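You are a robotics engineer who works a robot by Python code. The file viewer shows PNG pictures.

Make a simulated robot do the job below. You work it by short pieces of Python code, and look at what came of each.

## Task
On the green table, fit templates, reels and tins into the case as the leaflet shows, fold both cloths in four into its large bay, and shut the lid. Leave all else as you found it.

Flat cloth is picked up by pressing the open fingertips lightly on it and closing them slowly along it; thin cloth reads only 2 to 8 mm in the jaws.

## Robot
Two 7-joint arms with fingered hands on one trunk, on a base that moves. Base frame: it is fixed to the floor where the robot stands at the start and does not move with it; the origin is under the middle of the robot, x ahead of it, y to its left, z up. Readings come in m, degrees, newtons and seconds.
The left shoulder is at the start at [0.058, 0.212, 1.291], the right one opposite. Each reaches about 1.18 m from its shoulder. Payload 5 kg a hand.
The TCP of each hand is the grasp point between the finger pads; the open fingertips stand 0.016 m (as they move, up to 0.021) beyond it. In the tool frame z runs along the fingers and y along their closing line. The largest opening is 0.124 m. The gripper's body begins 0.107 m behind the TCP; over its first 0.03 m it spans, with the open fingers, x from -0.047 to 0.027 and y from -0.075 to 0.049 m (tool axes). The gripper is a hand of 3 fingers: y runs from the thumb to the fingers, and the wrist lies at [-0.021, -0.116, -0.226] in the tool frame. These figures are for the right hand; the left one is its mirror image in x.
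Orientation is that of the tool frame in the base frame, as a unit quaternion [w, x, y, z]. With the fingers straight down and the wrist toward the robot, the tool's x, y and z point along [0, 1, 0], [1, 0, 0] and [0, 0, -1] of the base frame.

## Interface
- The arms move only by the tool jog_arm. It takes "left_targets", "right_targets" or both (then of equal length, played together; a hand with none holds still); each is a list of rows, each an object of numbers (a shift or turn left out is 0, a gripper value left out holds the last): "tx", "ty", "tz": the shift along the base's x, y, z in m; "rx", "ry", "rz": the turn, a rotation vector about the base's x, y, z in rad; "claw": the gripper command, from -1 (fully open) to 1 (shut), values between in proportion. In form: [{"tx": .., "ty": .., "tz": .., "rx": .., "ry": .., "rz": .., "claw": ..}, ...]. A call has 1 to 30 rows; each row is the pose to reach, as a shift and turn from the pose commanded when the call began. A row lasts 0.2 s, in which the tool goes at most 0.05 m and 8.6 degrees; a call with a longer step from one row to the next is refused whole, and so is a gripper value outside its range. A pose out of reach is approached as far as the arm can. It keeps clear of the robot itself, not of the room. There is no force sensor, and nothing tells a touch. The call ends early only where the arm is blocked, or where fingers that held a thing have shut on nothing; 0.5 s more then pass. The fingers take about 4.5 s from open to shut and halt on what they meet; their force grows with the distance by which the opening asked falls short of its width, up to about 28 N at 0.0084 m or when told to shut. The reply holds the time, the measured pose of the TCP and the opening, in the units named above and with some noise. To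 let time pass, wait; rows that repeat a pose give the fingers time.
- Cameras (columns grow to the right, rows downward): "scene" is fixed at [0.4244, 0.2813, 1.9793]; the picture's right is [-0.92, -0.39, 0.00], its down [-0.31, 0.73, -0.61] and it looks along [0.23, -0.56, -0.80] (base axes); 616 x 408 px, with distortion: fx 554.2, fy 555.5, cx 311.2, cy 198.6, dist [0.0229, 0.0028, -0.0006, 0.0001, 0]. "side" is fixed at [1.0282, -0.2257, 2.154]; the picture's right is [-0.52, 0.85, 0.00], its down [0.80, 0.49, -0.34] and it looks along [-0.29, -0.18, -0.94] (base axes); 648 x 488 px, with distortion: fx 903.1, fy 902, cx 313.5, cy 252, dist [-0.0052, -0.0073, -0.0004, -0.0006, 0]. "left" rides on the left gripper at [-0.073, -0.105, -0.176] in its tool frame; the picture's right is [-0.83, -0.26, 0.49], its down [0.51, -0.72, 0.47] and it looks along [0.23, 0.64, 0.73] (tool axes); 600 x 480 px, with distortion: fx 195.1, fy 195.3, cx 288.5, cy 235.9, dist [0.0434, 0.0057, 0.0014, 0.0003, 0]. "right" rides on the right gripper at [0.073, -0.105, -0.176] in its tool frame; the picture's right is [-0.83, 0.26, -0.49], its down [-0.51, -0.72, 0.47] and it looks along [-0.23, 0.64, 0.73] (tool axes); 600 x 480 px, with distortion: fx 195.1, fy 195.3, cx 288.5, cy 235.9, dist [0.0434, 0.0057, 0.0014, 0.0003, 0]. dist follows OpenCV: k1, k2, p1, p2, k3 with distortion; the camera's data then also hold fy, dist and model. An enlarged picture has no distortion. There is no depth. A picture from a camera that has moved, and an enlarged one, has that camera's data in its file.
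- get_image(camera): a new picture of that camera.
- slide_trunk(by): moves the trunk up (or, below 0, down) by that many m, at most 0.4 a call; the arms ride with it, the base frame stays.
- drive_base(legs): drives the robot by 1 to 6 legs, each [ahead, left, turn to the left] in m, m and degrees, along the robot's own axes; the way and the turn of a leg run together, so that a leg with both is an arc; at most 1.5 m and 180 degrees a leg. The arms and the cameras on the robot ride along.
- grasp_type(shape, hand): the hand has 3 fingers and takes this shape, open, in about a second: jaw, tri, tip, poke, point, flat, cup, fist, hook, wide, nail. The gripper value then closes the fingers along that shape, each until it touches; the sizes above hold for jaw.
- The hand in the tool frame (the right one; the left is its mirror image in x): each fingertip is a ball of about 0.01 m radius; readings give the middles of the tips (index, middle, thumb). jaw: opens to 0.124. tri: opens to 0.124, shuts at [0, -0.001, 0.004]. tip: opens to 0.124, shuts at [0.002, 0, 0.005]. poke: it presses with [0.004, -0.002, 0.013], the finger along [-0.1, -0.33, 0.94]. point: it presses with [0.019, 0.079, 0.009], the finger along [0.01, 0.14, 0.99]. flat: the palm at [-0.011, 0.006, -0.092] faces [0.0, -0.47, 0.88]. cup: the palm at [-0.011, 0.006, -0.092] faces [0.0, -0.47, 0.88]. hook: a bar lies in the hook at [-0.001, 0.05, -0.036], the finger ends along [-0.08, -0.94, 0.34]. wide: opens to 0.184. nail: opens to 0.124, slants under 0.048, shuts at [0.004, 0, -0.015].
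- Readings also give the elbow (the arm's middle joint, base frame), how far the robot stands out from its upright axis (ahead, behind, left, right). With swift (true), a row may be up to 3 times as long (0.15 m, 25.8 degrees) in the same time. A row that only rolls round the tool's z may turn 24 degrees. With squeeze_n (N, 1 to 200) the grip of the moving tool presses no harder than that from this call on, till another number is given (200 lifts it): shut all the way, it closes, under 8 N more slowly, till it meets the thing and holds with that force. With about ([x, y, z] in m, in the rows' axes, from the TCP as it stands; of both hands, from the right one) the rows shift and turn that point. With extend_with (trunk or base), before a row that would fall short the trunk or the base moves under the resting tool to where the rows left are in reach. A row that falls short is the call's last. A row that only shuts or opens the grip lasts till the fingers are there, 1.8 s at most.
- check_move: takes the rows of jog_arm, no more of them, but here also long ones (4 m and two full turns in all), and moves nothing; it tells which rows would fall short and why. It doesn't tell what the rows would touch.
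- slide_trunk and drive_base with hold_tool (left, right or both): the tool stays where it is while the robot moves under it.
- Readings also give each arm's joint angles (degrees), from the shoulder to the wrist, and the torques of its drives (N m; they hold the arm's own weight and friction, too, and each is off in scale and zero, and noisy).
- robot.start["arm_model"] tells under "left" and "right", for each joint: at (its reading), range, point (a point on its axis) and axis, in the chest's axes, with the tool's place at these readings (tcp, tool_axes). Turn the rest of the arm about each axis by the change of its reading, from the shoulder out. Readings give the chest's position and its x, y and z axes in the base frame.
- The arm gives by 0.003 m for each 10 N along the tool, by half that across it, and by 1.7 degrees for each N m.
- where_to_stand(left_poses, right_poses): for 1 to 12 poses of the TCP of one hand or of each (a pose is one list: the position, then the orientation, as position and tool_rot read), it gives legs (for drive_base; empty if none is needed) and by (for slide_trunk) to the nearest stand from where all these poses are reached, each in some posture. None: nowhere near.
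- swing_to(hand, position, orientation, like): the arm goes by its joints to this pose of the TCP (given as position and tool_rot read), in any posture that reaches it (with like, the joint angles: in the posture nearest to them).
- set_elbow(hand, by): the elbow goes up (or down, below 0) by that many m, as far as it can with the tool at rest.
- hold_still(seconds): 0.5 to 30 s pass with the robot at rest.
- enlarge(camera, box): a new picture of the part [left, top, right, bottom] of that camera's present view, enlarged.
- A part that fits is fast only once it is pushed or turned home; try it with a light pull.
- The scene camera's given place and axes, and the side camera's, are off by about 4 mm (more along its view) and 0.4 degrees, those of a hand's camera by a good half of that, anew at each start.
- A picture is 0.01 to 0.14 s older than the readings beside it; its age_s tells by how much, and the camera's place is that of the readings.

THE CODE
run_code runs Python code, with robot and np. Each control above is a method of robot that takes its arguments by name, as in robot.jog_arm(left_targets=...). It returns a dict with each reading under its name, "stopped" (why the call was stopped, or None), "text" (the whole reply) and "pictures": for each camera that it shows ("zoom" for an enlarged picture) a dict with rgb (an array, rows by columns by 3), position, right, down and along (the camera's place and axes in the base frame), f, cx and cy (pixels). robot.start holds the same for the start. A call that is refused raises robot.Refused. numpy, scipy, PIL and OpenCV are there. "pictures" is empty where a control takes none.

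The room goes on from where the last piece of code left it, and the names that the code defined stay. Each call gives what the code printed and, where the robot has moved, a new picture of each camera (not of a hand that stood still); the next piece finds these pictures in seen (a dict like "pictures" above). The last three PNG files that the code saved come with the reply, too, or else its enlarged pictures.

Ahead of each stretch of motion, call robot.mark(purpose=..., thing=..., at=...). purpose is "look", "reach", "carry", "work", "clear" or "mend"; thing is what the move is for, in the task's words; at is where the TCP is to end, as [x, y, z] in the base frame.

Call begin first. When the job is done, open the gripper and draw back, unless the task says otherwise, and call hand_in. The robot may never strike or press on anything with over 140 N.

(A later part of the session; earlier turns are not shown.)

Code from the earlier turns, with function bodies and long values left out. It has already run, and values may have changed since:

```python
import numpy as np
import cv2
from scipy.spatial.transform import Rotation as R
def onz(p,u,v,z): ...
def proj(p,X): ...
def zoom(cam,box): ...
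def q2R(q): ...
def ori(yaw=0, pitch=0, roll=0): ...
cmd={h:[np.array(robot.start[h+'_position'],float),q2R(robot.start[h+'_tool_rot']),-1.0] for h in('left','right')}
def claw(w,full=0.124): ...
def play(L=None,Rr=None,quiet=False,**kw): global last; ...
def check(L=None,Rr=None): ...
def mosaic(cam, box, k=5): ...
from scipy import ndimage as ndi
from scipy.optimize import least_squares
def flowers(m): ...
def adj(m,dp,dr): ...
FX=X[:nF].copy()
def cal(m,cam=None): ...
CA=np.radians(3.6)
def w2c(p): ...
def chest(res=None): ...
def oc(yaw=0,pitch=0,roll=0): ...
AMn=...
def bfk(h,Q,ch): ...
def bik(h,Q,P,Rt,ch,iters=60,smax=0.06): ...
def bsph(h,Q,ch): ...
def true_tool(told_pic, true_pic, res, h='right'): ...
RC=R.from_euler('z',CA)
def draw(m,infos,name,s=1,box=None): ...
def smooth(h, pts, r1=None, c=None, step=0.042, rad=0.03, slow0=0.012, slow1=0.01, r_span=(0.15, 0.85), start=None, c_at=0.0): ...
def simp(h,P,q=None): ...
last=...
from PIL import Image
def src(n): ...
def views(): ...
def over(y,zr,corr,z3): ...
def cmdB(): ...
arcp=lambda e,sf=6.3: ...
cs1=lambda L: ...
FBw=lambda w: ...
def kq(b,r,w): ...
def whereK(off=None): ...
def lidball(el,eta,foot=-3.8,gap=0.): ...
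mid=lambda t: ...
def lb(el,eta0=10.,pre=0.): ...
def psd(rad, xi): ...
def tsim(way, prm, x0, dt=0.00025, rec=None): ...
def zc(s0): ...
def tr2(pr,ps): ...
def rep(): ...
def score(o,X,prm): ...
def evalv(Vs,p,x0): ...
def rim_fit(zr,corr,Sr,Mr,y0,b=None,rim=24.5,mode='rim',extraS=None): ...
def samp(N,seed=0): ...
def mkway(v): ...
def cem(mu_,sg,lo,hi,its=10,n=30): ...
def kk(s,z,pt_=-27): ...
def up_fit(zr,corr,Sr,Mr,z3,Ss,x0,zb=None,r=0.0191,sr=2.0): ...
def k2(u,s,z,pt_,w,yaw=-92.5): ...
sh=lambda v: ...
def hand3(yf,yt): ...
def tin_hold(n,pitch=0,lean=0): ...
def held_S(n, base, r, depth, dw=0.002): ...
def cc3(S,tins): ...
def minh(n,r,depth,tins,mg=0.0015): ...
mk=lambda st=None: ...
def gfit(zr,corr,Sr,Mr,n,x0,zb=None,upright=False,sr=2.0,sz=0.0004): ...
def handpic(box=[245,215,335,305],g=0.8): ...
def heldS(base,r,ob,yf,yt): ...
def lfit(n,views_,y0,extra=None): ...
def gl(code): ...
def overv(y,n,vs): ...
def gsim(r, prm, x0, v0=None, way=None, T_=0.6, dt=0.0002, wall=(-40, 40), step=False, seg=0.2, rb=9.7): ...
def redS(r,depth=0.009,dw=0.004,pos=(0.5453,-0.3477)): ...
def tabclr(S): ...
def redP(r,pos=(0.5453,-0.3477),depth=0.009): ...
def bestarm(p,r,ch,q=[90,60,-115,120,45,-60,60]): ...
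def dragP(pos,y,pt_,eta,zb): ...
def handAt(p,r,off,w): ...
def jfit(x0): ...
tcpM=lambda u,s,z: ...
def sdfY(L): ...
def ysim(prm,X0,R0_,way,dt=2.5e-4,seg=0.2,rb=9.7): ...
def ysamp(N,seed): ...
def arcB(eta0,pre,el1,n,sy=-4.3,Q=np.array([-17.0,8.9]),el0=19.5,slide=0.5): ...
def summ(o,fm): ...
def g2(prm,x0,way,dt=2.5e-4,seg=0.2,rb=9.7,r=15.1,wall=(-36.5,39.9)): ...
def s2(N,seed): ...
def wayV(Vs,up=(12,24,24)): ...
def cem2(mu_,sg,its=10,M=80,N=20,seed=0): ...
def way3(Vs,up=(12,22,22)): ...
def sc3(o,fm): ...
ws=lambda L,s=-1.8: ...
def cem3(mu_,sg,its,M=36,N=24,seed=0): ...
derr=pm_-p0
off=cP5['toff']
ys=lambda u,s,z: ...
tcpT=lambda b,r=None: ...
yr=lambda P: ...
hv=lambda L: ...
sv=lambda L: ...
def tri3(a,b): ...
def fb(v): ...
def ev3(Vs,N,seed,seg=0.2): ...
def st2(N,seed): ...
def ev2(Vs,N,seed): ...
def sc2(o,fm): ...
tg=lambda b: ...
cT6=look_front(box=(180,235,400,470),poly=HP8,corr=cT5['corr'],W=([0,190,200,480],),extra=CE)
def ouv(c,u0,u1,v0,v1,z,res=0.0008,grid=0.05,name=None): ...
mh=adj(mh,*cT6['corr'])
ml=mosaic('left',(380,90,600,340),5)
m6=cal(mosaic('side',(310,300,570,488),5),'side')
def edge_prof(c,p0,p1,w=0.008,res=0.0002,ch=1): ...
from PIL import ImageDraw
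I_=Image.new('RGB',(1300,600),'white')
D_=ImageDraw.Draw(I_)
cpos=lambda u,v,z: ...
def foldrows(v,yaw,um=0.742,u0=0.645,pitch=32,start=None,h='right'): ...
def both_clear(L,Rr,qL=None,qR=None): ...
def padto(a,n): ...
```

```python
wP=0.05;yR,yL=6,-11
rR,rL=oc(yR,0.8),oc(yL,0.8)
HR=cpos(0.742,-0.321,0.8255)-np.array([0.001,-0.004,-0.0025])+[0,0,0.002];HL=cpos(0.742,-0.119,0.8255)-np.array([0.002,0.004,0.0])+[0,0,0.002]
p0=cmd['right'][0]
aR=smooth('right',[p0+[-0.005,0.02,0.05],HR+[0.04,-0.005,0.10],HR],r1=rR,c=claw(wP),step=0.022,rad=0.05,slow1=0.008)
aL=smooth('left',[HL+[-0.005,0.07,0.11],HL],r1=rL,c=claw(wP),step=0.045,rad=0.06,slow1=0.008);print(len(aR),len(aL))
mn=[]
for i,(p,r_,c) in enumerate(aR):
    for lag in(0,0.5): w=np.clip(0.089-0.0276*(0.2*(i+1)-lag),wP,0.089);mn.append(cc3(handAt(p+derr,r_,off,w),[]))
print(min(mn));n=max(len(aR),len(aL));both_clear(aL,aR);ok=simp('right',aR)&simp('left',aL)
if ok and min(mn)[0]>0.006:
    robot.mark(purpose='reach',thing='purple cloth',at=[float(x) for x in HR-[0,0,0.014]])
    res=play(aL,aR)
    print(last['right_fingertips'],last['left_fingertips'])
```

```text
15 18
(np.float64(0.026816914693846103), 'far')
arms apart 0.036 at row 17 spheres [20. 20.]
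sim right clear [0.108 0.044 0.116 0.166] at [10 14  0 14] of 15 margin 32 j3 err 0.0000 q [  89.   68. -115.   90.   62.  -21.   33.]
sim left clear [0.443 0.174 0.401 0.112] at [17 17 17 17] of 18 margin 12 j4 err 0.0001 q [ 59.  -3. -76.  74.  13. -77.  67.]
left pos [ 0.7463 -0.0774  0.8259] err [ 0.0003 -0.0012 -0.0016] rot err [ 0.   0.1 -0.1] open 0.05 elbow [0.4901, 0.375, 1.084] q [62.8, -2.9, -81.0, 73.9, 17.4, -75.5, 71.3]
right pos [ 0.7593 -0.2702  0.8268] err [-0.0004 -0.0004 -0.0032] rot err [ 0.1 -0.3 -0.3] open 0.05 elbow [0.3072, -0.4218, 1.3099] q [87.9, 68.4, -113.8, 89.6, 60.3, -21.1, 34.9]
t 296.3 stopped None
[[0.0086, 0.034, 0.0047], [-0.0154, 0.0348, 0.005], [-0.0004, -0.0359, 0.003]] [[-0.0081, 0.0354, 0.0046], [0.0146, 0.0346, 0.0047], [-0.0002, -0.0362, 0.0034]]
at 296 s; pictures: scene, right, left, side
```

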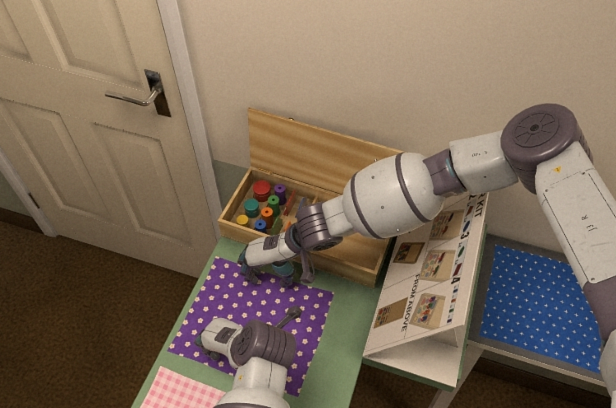

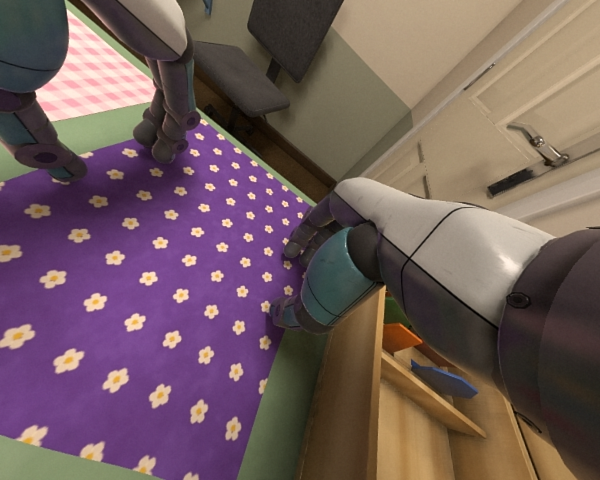

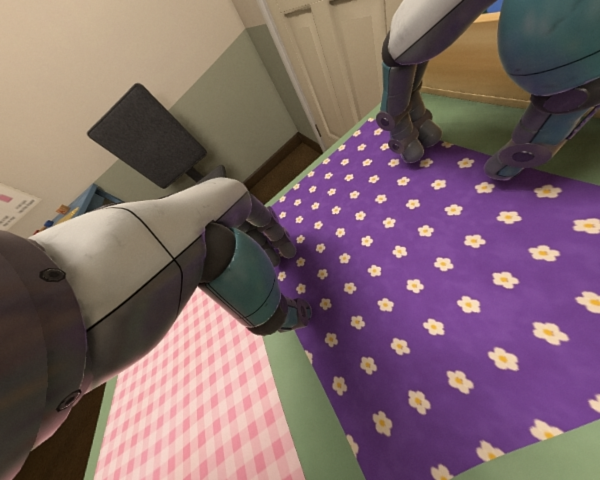

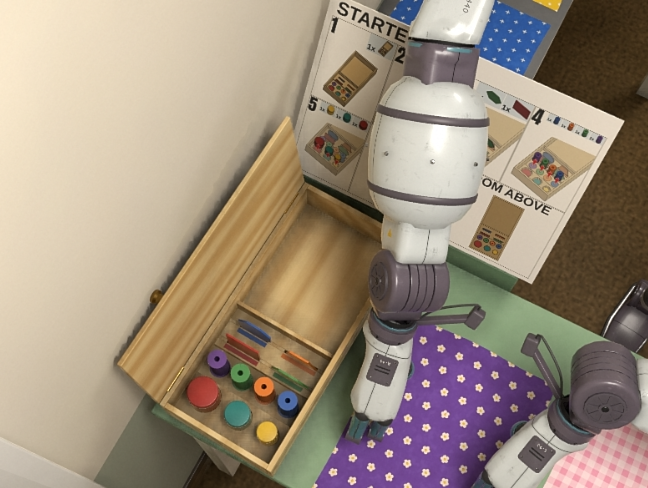

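```python
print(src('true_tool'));print(len(FX))
def calfl(cam,boxes,x0):
    x=np.array(x0,float);Ws=[zoom(cam,b) for b in boxes];Fs=[flowers(w) for w in Ws]
    for thr in(0.011,0.004):
        obs=[]
        for w,f in zip(Ws,Fs):
            if len(f)==0: continue
            cc=adj(w,x[:3],x[3:]);g=np.array([onz(cc,*p,0.7982) for p in f]);d=np.linalg.norm(g[:,None]-FX[None],axis=2);k=d.min(1)<thr
            if k.any(): obs.append((w,FX[d.argmin(1)[k]],f[k]))
        s=least_squares(lambda x:np.concatenate([((proj(adj(w,x[:3],x[3:]),X_)-uv)).ravel() for w,X_,uv in obs]),x,x_scale=np.r_[[0.001]*3,[0.005]*3],loss='soft_l1');x=s.x
    print(cam,'n',len(s.fun)//2,'rms',s.fun.std().round(2),x[:3].round(4),np.degrees(x[3:]).round(2));return x,Ws[0]
xR,wR=calfl('right',[[0,240,300,480],[0,100,300,340]],np.r_[cT6['corr'][0],cT6['corr'][1]])
xL,wL=calfl('left',[[300,240,600,480],[300,100,600,340]],[0.002,0.004,0,0,0,0])
wR['read']=dict(last);ptR,rtR=true_tool(wR,adj(wR,xR[:3],xR[3:]),last);print('right toff',ptR-last['right_position'])
print('right tips',w2c(ptR+rtR.apply(last['right_fingertips'])).round(4))
zl=adj(zoom('right',[20,90,220,210]),xR[:3],xR[3:]);zq=adj(zoom('left',[370,100,550,210]),xL[:3],xL[3:])
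rl=q2R(last['left_tool_rot']);TL=np.array(last['left_position'])+xL[:3]+rl.apply(last['left_fingertips']);print('left tips',w2c(TL).round(4))
def balls(c,T,rad,nm,s=2.0):
    X=[]
    for t,r_ in zip(T,rad):
        d=t-np.array(c['position']);d/=np.linalg.norm(d);a=np.cross(d,[0,0,1]);a/=np.linalg.norm(a);b=np.cross(d,a);X+=[t+r_*(np.cos(k)*a+np.sin(k)*b) for k in np.linspace(0,6.28,40)]
    X=np.array(X);draw(c,[(proj(c,X),np.ones(len(X),bool))],nm,s=s)
dT=np.array([[-0.003,0.001,0],[-0.003,0.001,0],[-0.003,-0.0015,0]])
balls(zl,np.array(last['left_position'])+xL[:3]+rl.apply(np.array(last['left_fingertips'])+dT*[-1,1,1]),[0.0097,0.0097,0.0112],'a.png');balls(zq,ptR+rtR.apply(np.array(last['right_fingertips'])+dT),[0.0097,0.0097,0.0112],'b.png')
```

```text
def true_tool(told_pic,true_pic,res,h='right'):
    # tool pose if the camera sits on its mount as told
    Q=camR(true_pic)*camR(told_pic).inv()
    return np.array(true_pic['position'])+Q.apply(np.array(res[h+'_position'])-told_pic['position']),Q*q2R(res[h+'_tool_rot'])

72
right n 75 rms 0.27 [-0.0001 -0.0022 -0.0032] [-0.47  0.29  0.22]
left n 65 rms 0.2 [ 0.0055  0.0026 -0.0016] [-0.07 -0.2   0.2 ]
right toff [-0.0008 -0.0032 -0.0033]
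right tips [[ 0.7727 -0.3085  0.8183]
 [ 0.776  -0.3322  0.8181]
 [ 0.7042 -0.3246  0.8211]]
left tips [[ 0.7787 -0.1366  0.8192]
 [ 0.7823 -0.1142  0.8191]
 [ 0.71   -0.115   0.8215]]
at 296 s; pictures: a.png, b.png
```

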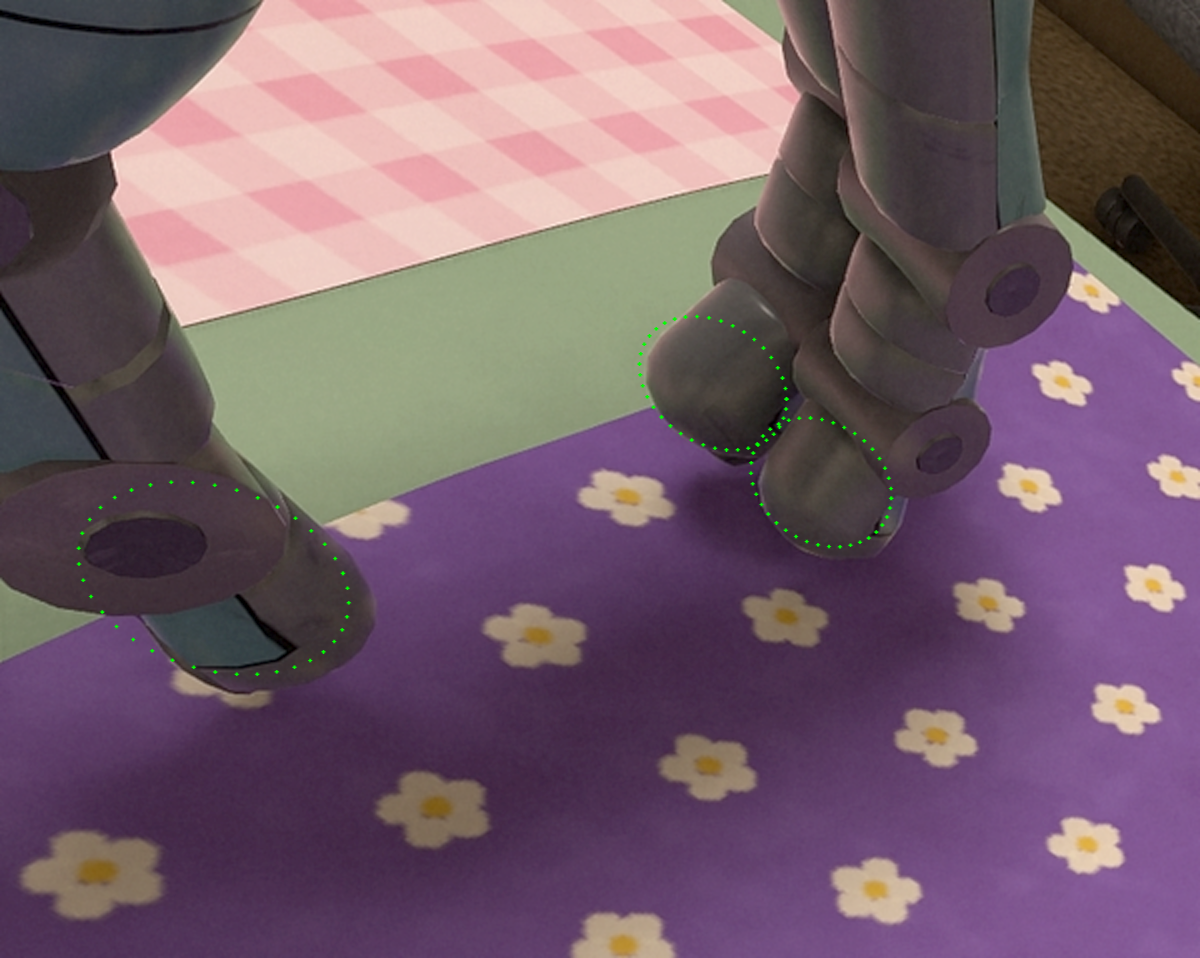

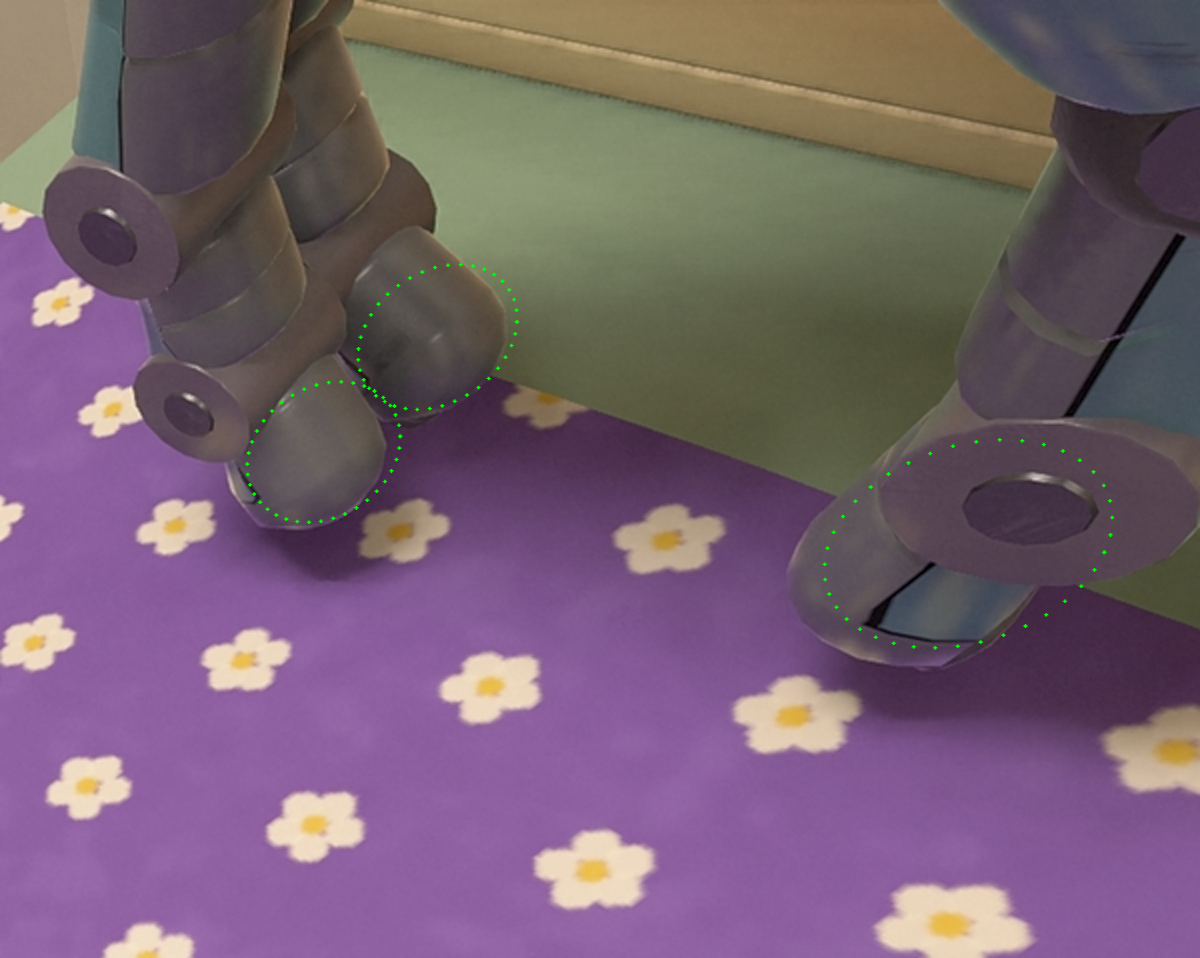

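```python
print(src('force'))
def forceh(h,t0,pc=None):
    Q=np.array([last[h+'_joint angles']],float);p,Tt,pts,axs=bfk(h,Q,chest());pc=p[0] if pc is None else pc;J=np.cross(axs[0],pc-pts[0]);dt=np.array(last[h+'_joint torques'])-t0;w=np.array([1,1,1,1.5,4,4,4.])
    F=np.linalg.lstsq(J*w[:,None],-dt*w,rcond=None)[0];print(h,'force on hand (u,v,z)',RC.inv().apply(F).round(1),'res',(J@F+dt).round(1));return F
tR0,tL0=np.array(last['right_joint torques']),np.array(last['left_joint torques'])
pR,pL=cmd['right'][0].copy(),cmd['left'][0].copy();dR_=RC.apply([0.001,0,-0.012]);dL_=RC.apply([-0.004,0.001,-0.0127])
robot.mark(purpose='reach',thing='purple cloth',at=[float(x) for x in pR+dR_])
f_=lambda d,k:np.r_[d[:2]*min(1,k*2),d[2]*k]
res=play([[pL+f_(dL_,k),rL,claw(wP)] for k in(0.5,0.8,1)],[[pR+f_(dR_,k),rR,claw(wP)] for k in(0.5,0.8,1)])
forceh('right',tR0);forceh('left',tL0);print(last['right_fingertips'],last['left_fingertips'])
zoom('right',[20,90,220,210])
def two(g=0.75,bl=[20,90,220,210],br=[370,100,550,210]):
    for cam,b,nm in(('right',bl,'a.png'),('left',br,'b.png')):
        z=zoom(cam,b);Image.fromarray((255*(z['rgb']/255.)**g).astype(np.uint8)).resize((1000,800),Image.BICUBIC).save(nm)
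two()
```

```text
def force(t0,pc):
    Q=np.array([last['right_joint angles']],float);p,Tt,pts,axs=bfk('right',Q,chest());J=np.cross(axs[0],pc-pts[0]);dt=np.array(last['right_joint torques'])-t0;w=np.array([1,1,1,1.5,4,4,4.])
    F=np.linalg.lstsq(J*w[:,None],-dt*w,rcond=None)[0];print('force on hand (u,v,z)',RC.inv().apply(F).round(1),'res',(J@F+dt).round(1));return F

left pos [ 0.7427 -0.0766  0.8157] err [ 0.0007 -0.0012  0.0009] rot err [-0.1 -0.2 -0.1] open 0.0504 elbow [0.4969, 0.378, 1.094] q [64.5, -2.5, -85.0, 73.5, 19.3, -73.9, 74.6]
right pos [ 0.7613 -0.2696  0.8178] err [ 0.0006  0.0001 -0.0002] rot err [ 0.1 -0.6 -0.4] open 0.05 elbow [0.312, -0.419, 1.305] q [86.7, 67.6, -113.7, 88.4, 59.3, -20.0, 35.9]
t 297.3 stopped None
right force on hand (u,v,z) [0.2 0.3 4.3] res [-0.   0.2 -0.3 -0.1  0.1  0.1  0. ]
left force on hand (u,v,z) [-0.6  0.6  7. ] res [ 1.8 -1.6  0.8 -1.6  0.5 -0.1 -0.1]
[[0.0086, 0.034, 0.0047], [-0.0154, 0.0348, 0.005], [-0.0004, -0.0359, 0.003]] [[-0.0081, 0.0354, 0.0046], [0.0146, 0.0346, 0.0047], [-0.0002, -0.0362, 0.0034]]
at 297 s; pictures: scene, right, left, side, a.png, b.png
```

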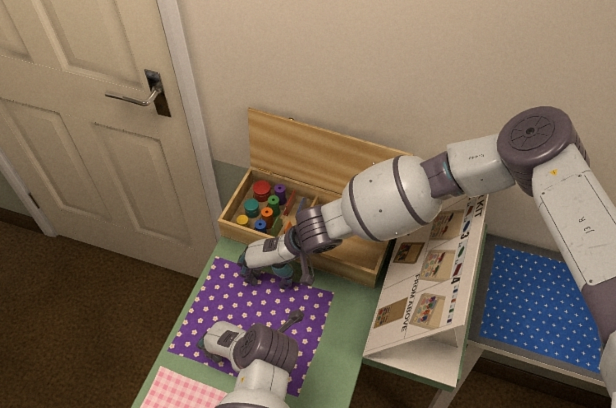

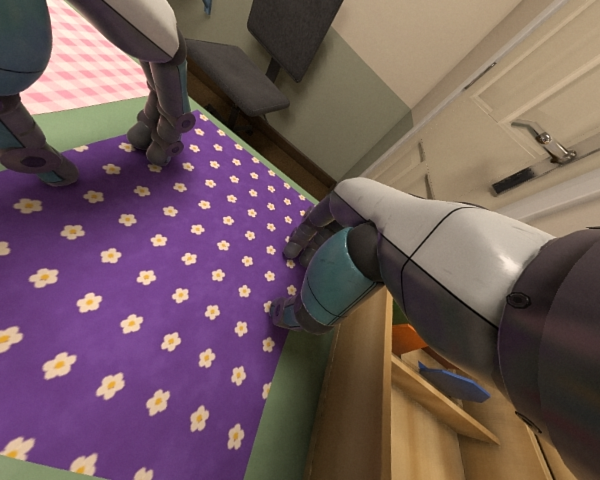

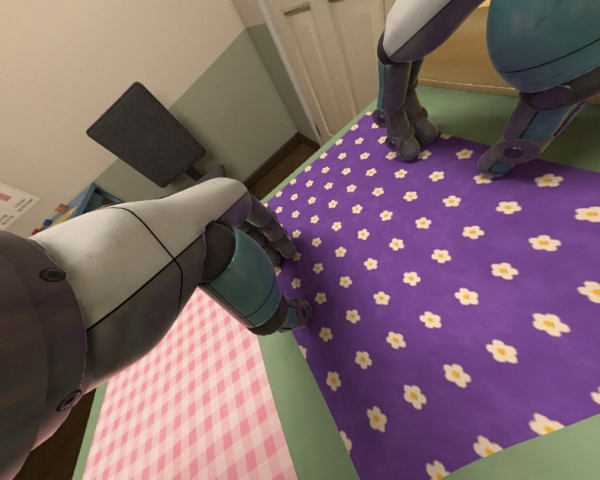

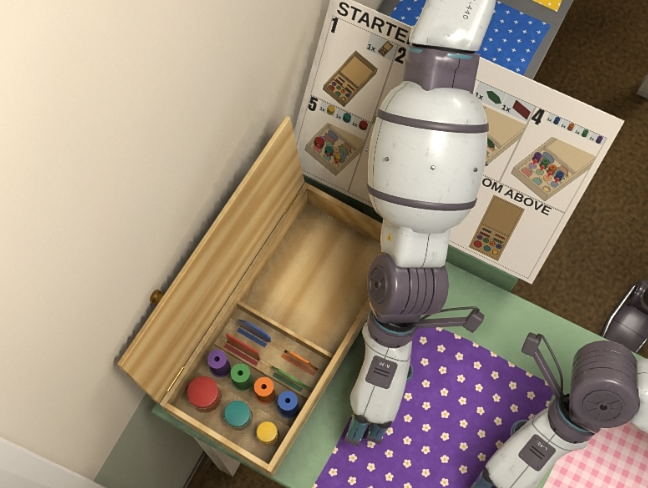

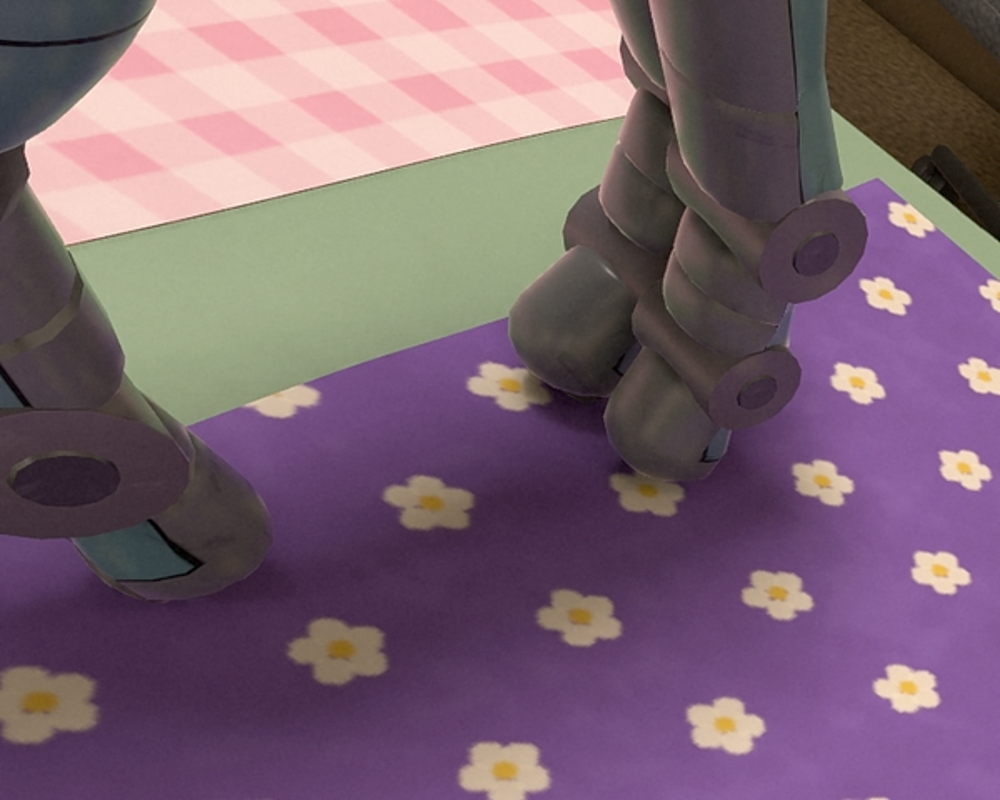

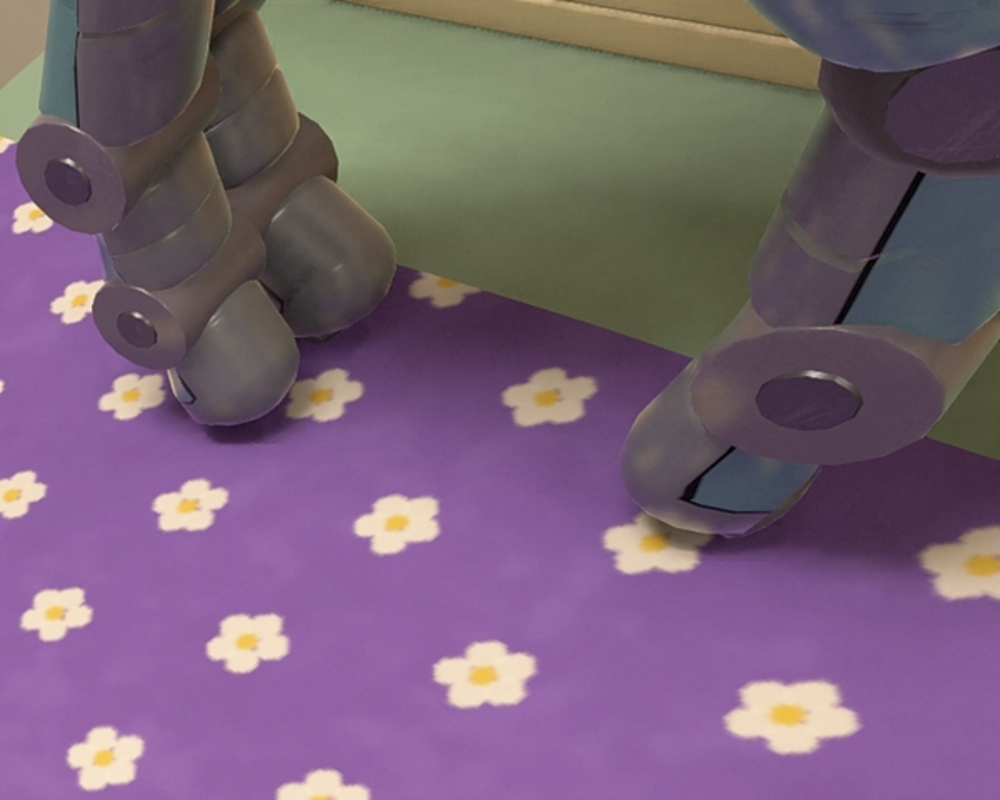

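```python
pR,pL=cmd['right'][0].copy(),cmd['left'][0].copy()
robot.mark(purpose='work',thing='purple cloth',at=[float(x) for x in pR])
res=play([[pL,rL,1.0]]*2,[[pR,rR,1.0]]*2,squeeze_n=15)
forceh('right',tR0);forceh('left',tL0);print(last['right_fingertips'],last['left_fingertips'])
zoom('right',[20,90,220,210]);two()
```

```text
left pos [ 0.7423 -0.0774  0.8162] err [ 0.0003 -0.002   0.0014] rot err [-0.2  0.  -0.1] open 0.0 elbow [0.498, 0.3769, 1.094] q [64.6, -2.6, -84.9, 73.5, 19.5, -73.9, 74.5]
right pos [ 0.7604 -0.2692  0.8176] err [-0.0003  0.0005 -0.0004] rot err [ 0.1 -0.3 -0.4] open 0.0 elbow [0.312, -0.419, 1.305] q [86.9, 67.6, -113.8, 88.5, 59.8, -20.3, 35.4]
t 300.5 stopped None
right force on hand (u,v,z) [-2.8  1.9  5.3] res [ 0.5 -0.3 -0.4 -0.1  0.1 -0.  -0.1]
left force on hand (u,v,z) [-0.7 -1.3  5.5] res [ 1.3 -1.9  0.3 -1.4  0.3 -0.1 -0.4]
[[0.0096, 0.0033, 0.004], [-0.0162, 0.0004, 0.0044], [-0.0008, -0.0076, 0.0037]] [[-0.0074, 0.005, 0.005], [0.016, 0.0014, 0.0037], [0.0009, -0.0095, 0.0048]]
at 301 s; pictures: scene, right, left, side, a.png, b.png
```

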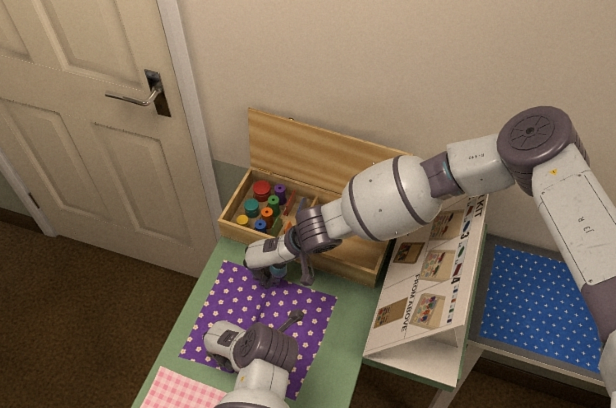

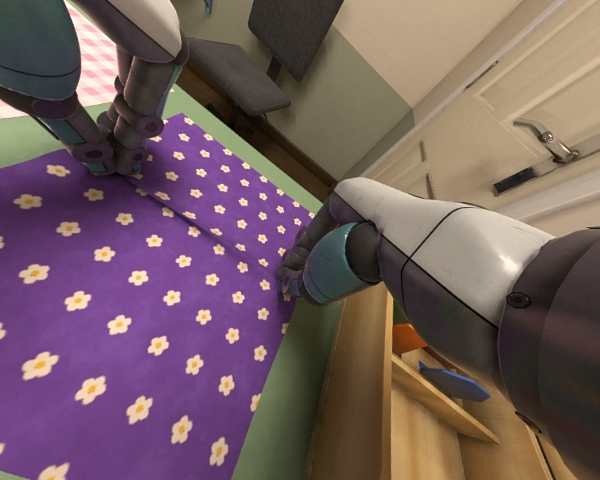

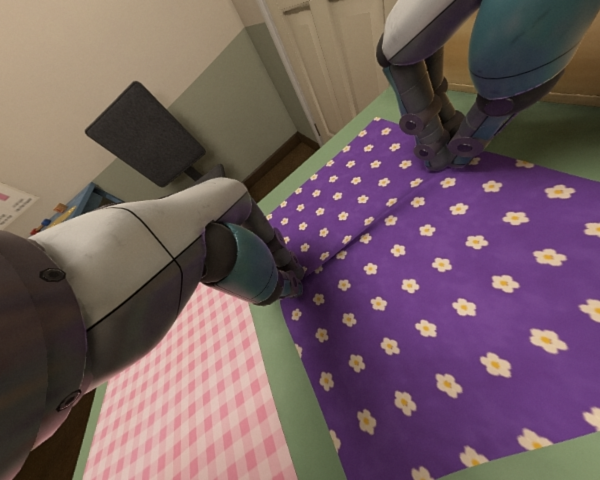

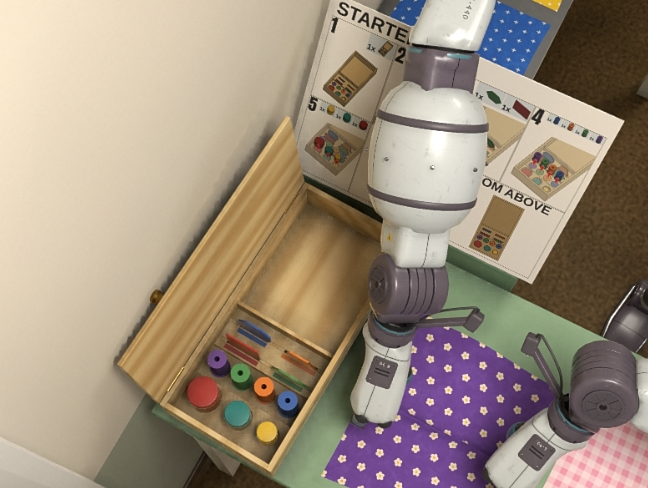

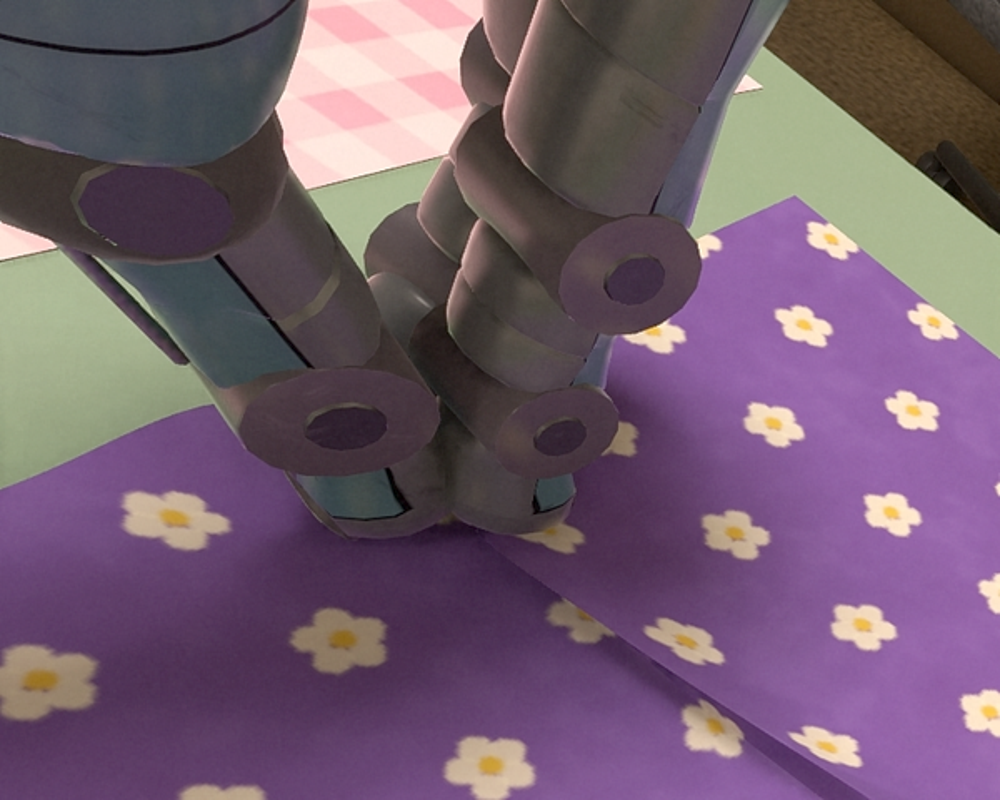

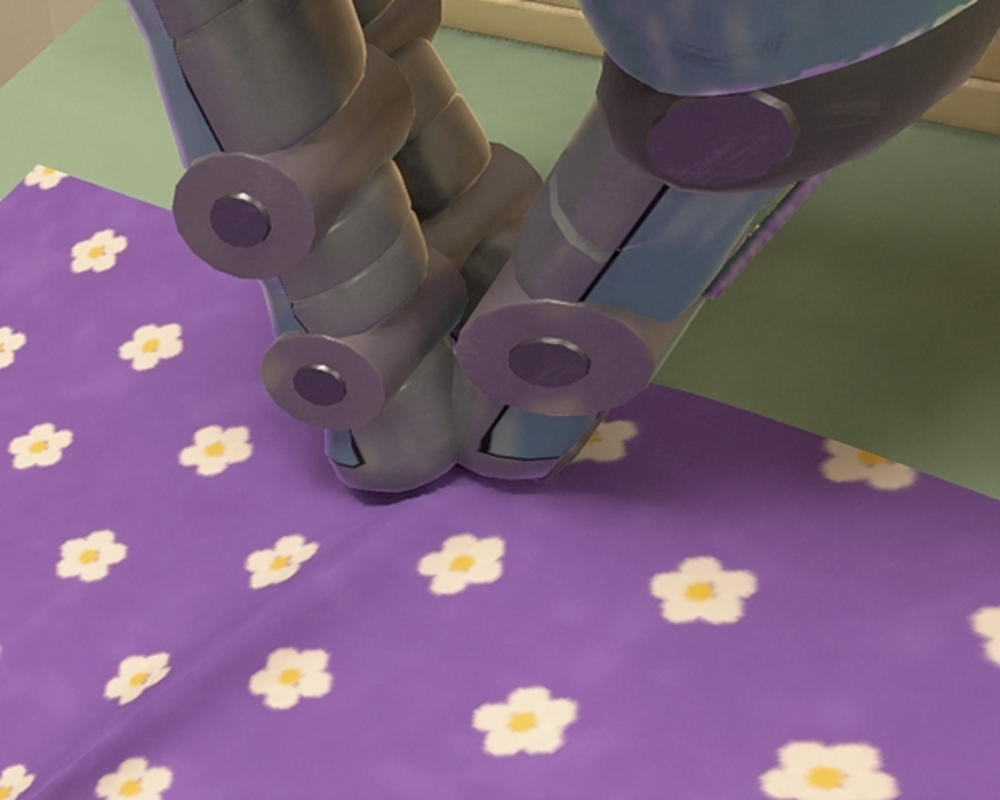

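```python
two(0.6,[80,130,170,200],[400,125,490,195])
mh=adj(mosaic('right',(0,100,330,480),3),xR[:3],xR[3:]);ouv(mh,0.56,0.92,-0.39,-0.06,0.7982,res=0.0004,name='c.png');print(last['text'][-900:])
```

```text
, 73.5, 19.5, -73.9, 74.5]
left_joint torques: [26.33, -9.4, 11.64, 4.99, -0.66, 0.02, 0.35]
left_elbow: [0.498, 0.3769, 1.094]
right_position: [0.7604, -0.2692, 0.8176]
right_tool_rot: [-0.003, 0.648, 0.762, -0.003]
right_opening: 0.0
right_shape: jaw
right_fingertips: [[0.0096, 0.0033, 0.004], [-0.0162, 0.0004, 0.0044], [-0.0008, -0.0076, 0.0037]]
right_joint angles: [86.9, 67.6, -113.8, 88.5, 59.8, -20.3, 35.4]
right_joint torques: [26.96, 5.43, 14.06, -0.89, -0.17, 0.52, -0.26]
right_elbow: [0.312, -0.419, 1.305]
left joints allow a turn about the tool's z of: [130.0, -60.0]
right joints allow a turn about the tool's z of: [170.0, 0.0]
trunk travel left (down, up): [-0.55, 0.013]
robot x, y, heading: [0.089, 0.2242, -0.2]
stands out: [0.72, 0.26, 0.28, 0.72]
chest position: [0.087, 0.223, 1.3711]
chest axes: [[0.985, 0.0004, -0.1725], [-0.0004, 1.0, -0.0003], [0.1725, 0.0004, 0.985]]
at 301 s; pictures: a.png, b.png, c.png
```

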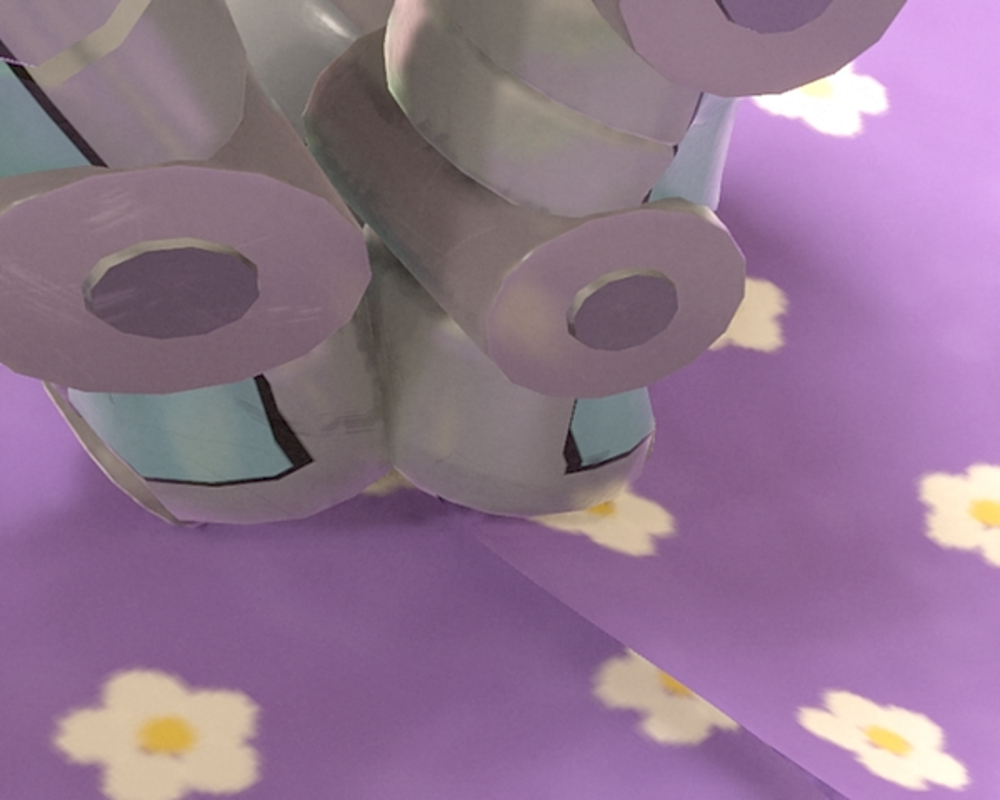

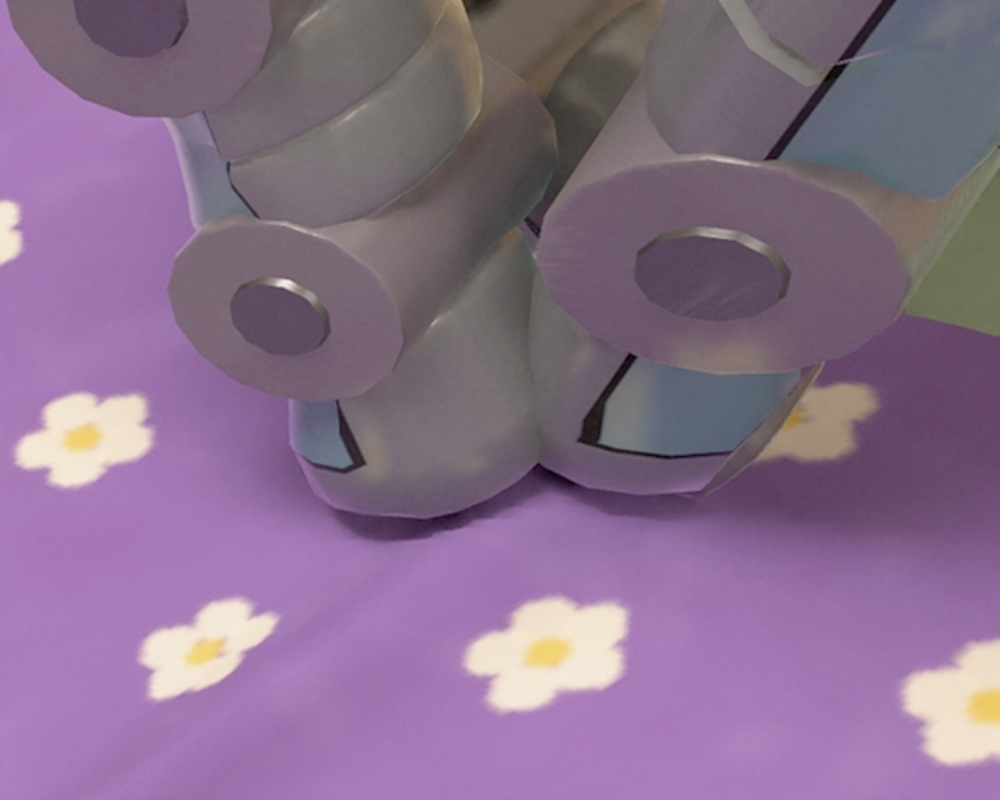

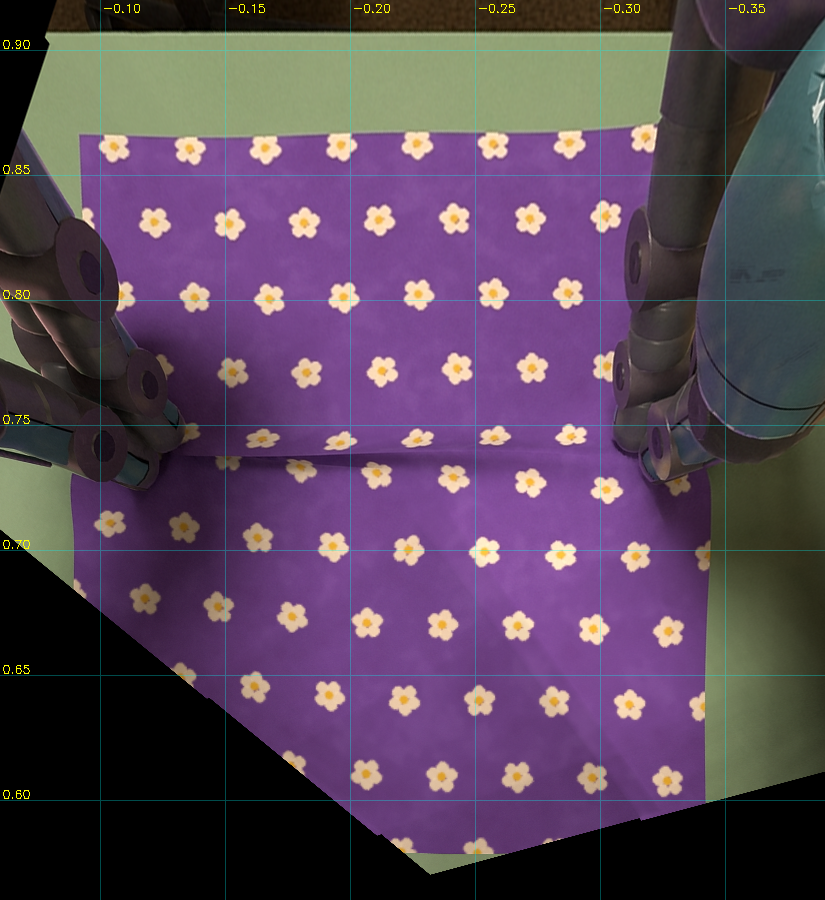

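```python
pR,pL=cmd['right'][0].copy(),cmd['left'][0].copy()
robot.mark(purpose='work',thing='purple cloth',at=[float(x) for x in pR+[0,0,0.03]])
res=play([[pL+[0,0,k],rL,1.0] for k in(0.006,0.014,0.024,0.032)],[[pR+[0,0,k],rR,1.0] for k in(0.006,0.014,0.024,0.032)])
print(last['right_fingertips'],last['left_fingertips'])
zoom('right',[20,90,220,210]);two(0.7,[20,100,260,290],[330,100,570,290])
```

```text
left pos [ 0.7422 -0.0761  0.8462] err [ 0.0002 -0.0007 -0.0006] rot err [ 0.1  0.  -0.1] open 0.0 elbow [0.5161, 0.384, 1.1209] q [68.7, -1.8, -87.3, 76.4, 23.6, -75.8, 76.6]
right pos [ 0.7607 -0.2699  0.8484] err [ 0.     -0.0002 -0.0016] rot err [ 0.  -0.4 -0.4] open 0.0 elbow [0.3, -0.4261, 1.3181] q [89.8, 69.5, -113.7, 91.1, 62.3, -22.9, 32.9]
t 302.0 stopped None
[[0.0078, 0.0067, 0.0043], [-0.016, 0.005, 0.0046], [-0.0008, -0.0076, 0.0037]] [[-0.0082, 0.0024, 0.0044], [0.016, 0.0014, 0.0037], [0.0009, -0.0095, 0.0048]]
at 303 s; pictures: scene, right, left, side, a.png, b.png
```

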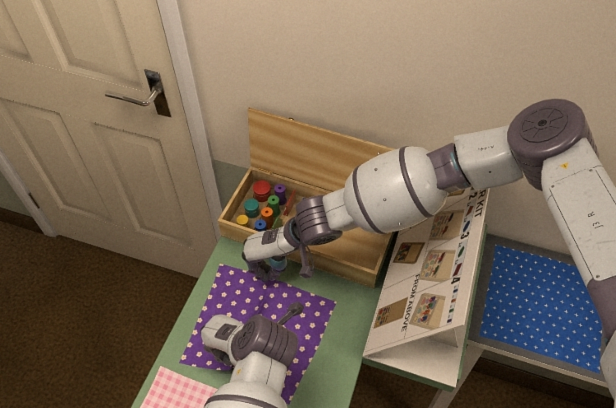

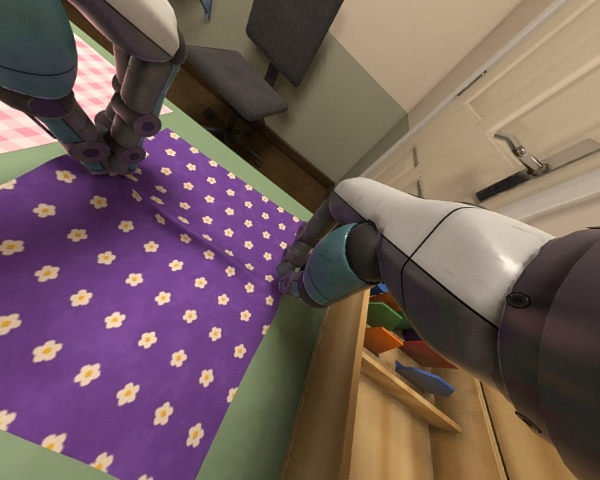

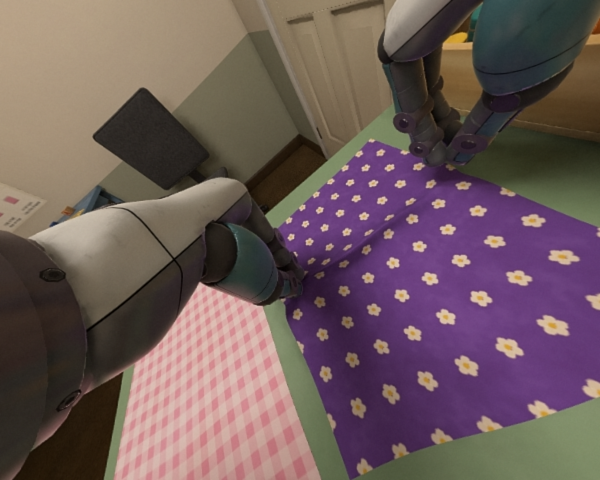

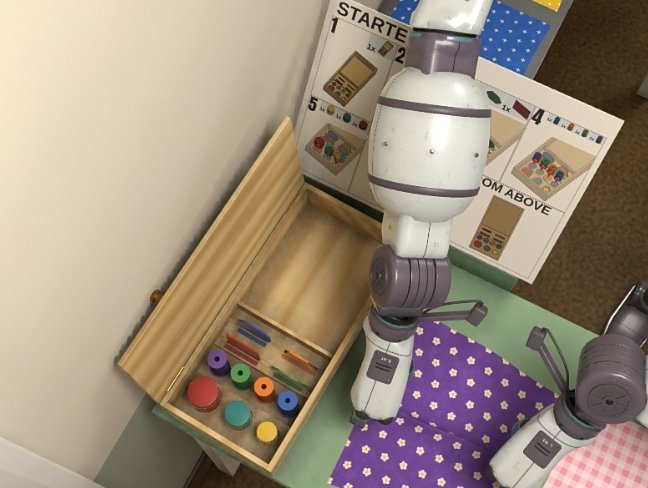

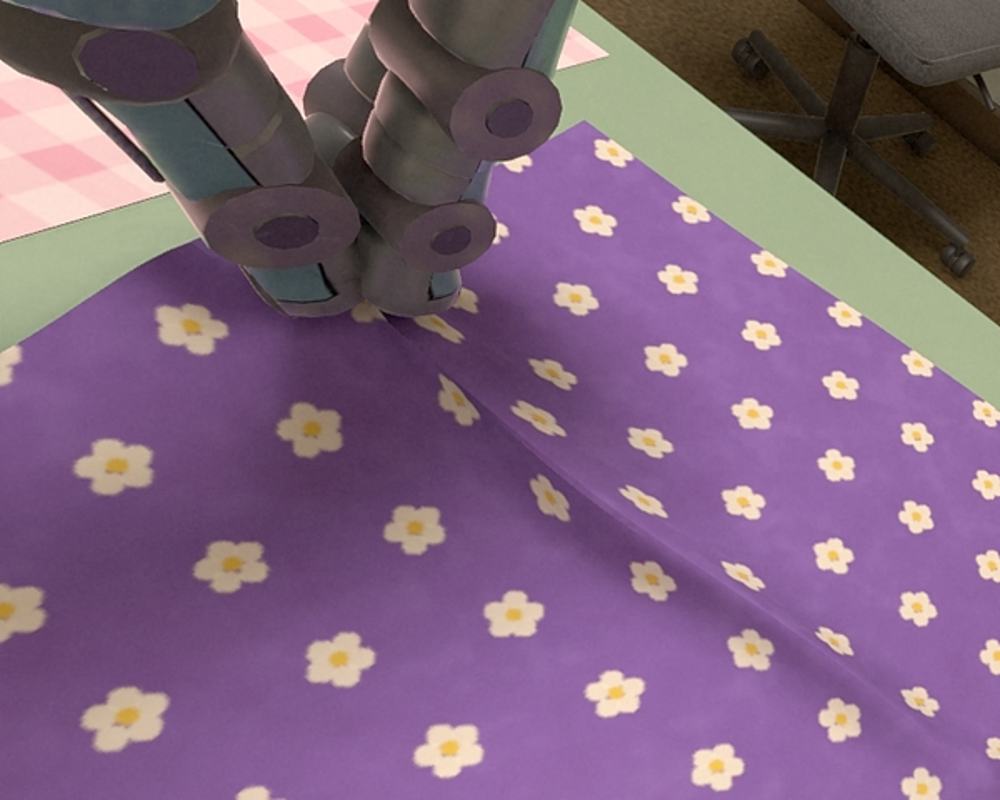

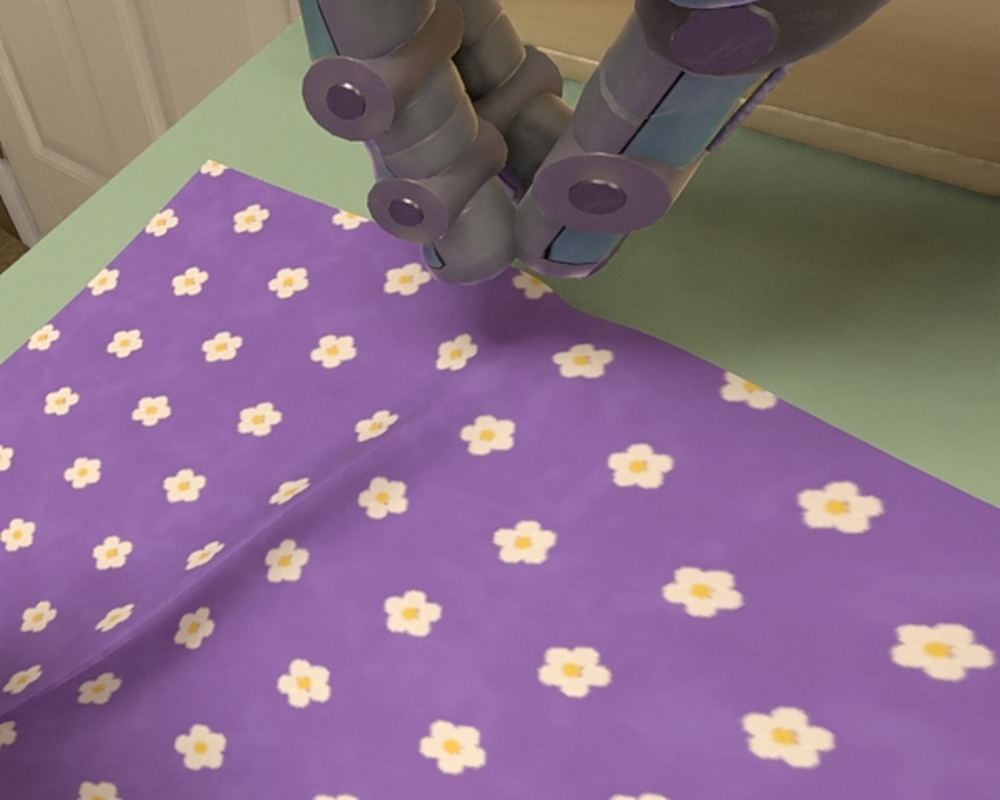

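```python
z=zoom('right',[60,125,170,213]);Image.fromarray((255*(z['rgb']/255.)**0.6).astype(np.uint8)).resize((1000,800),Image.BICUBIC).save('a.png')
z=zoom('left',[245,235,345,315]);Image.fromarray((255*(z['rgb']/255.)**0.55).astype(np.uint8)).resize((1000,800),Image.BICUBIC).save('b.png')
mh=adj(mosaic('left',(250,100,600,480),3),xL[:3],xL[3:]);ouv(mh,0.55,0.92,-0.39,-0.06,0.7982,res=0.0004,name='c.png')
```

```text
at 304 s; pictures: a.png, b.png, c.png
```

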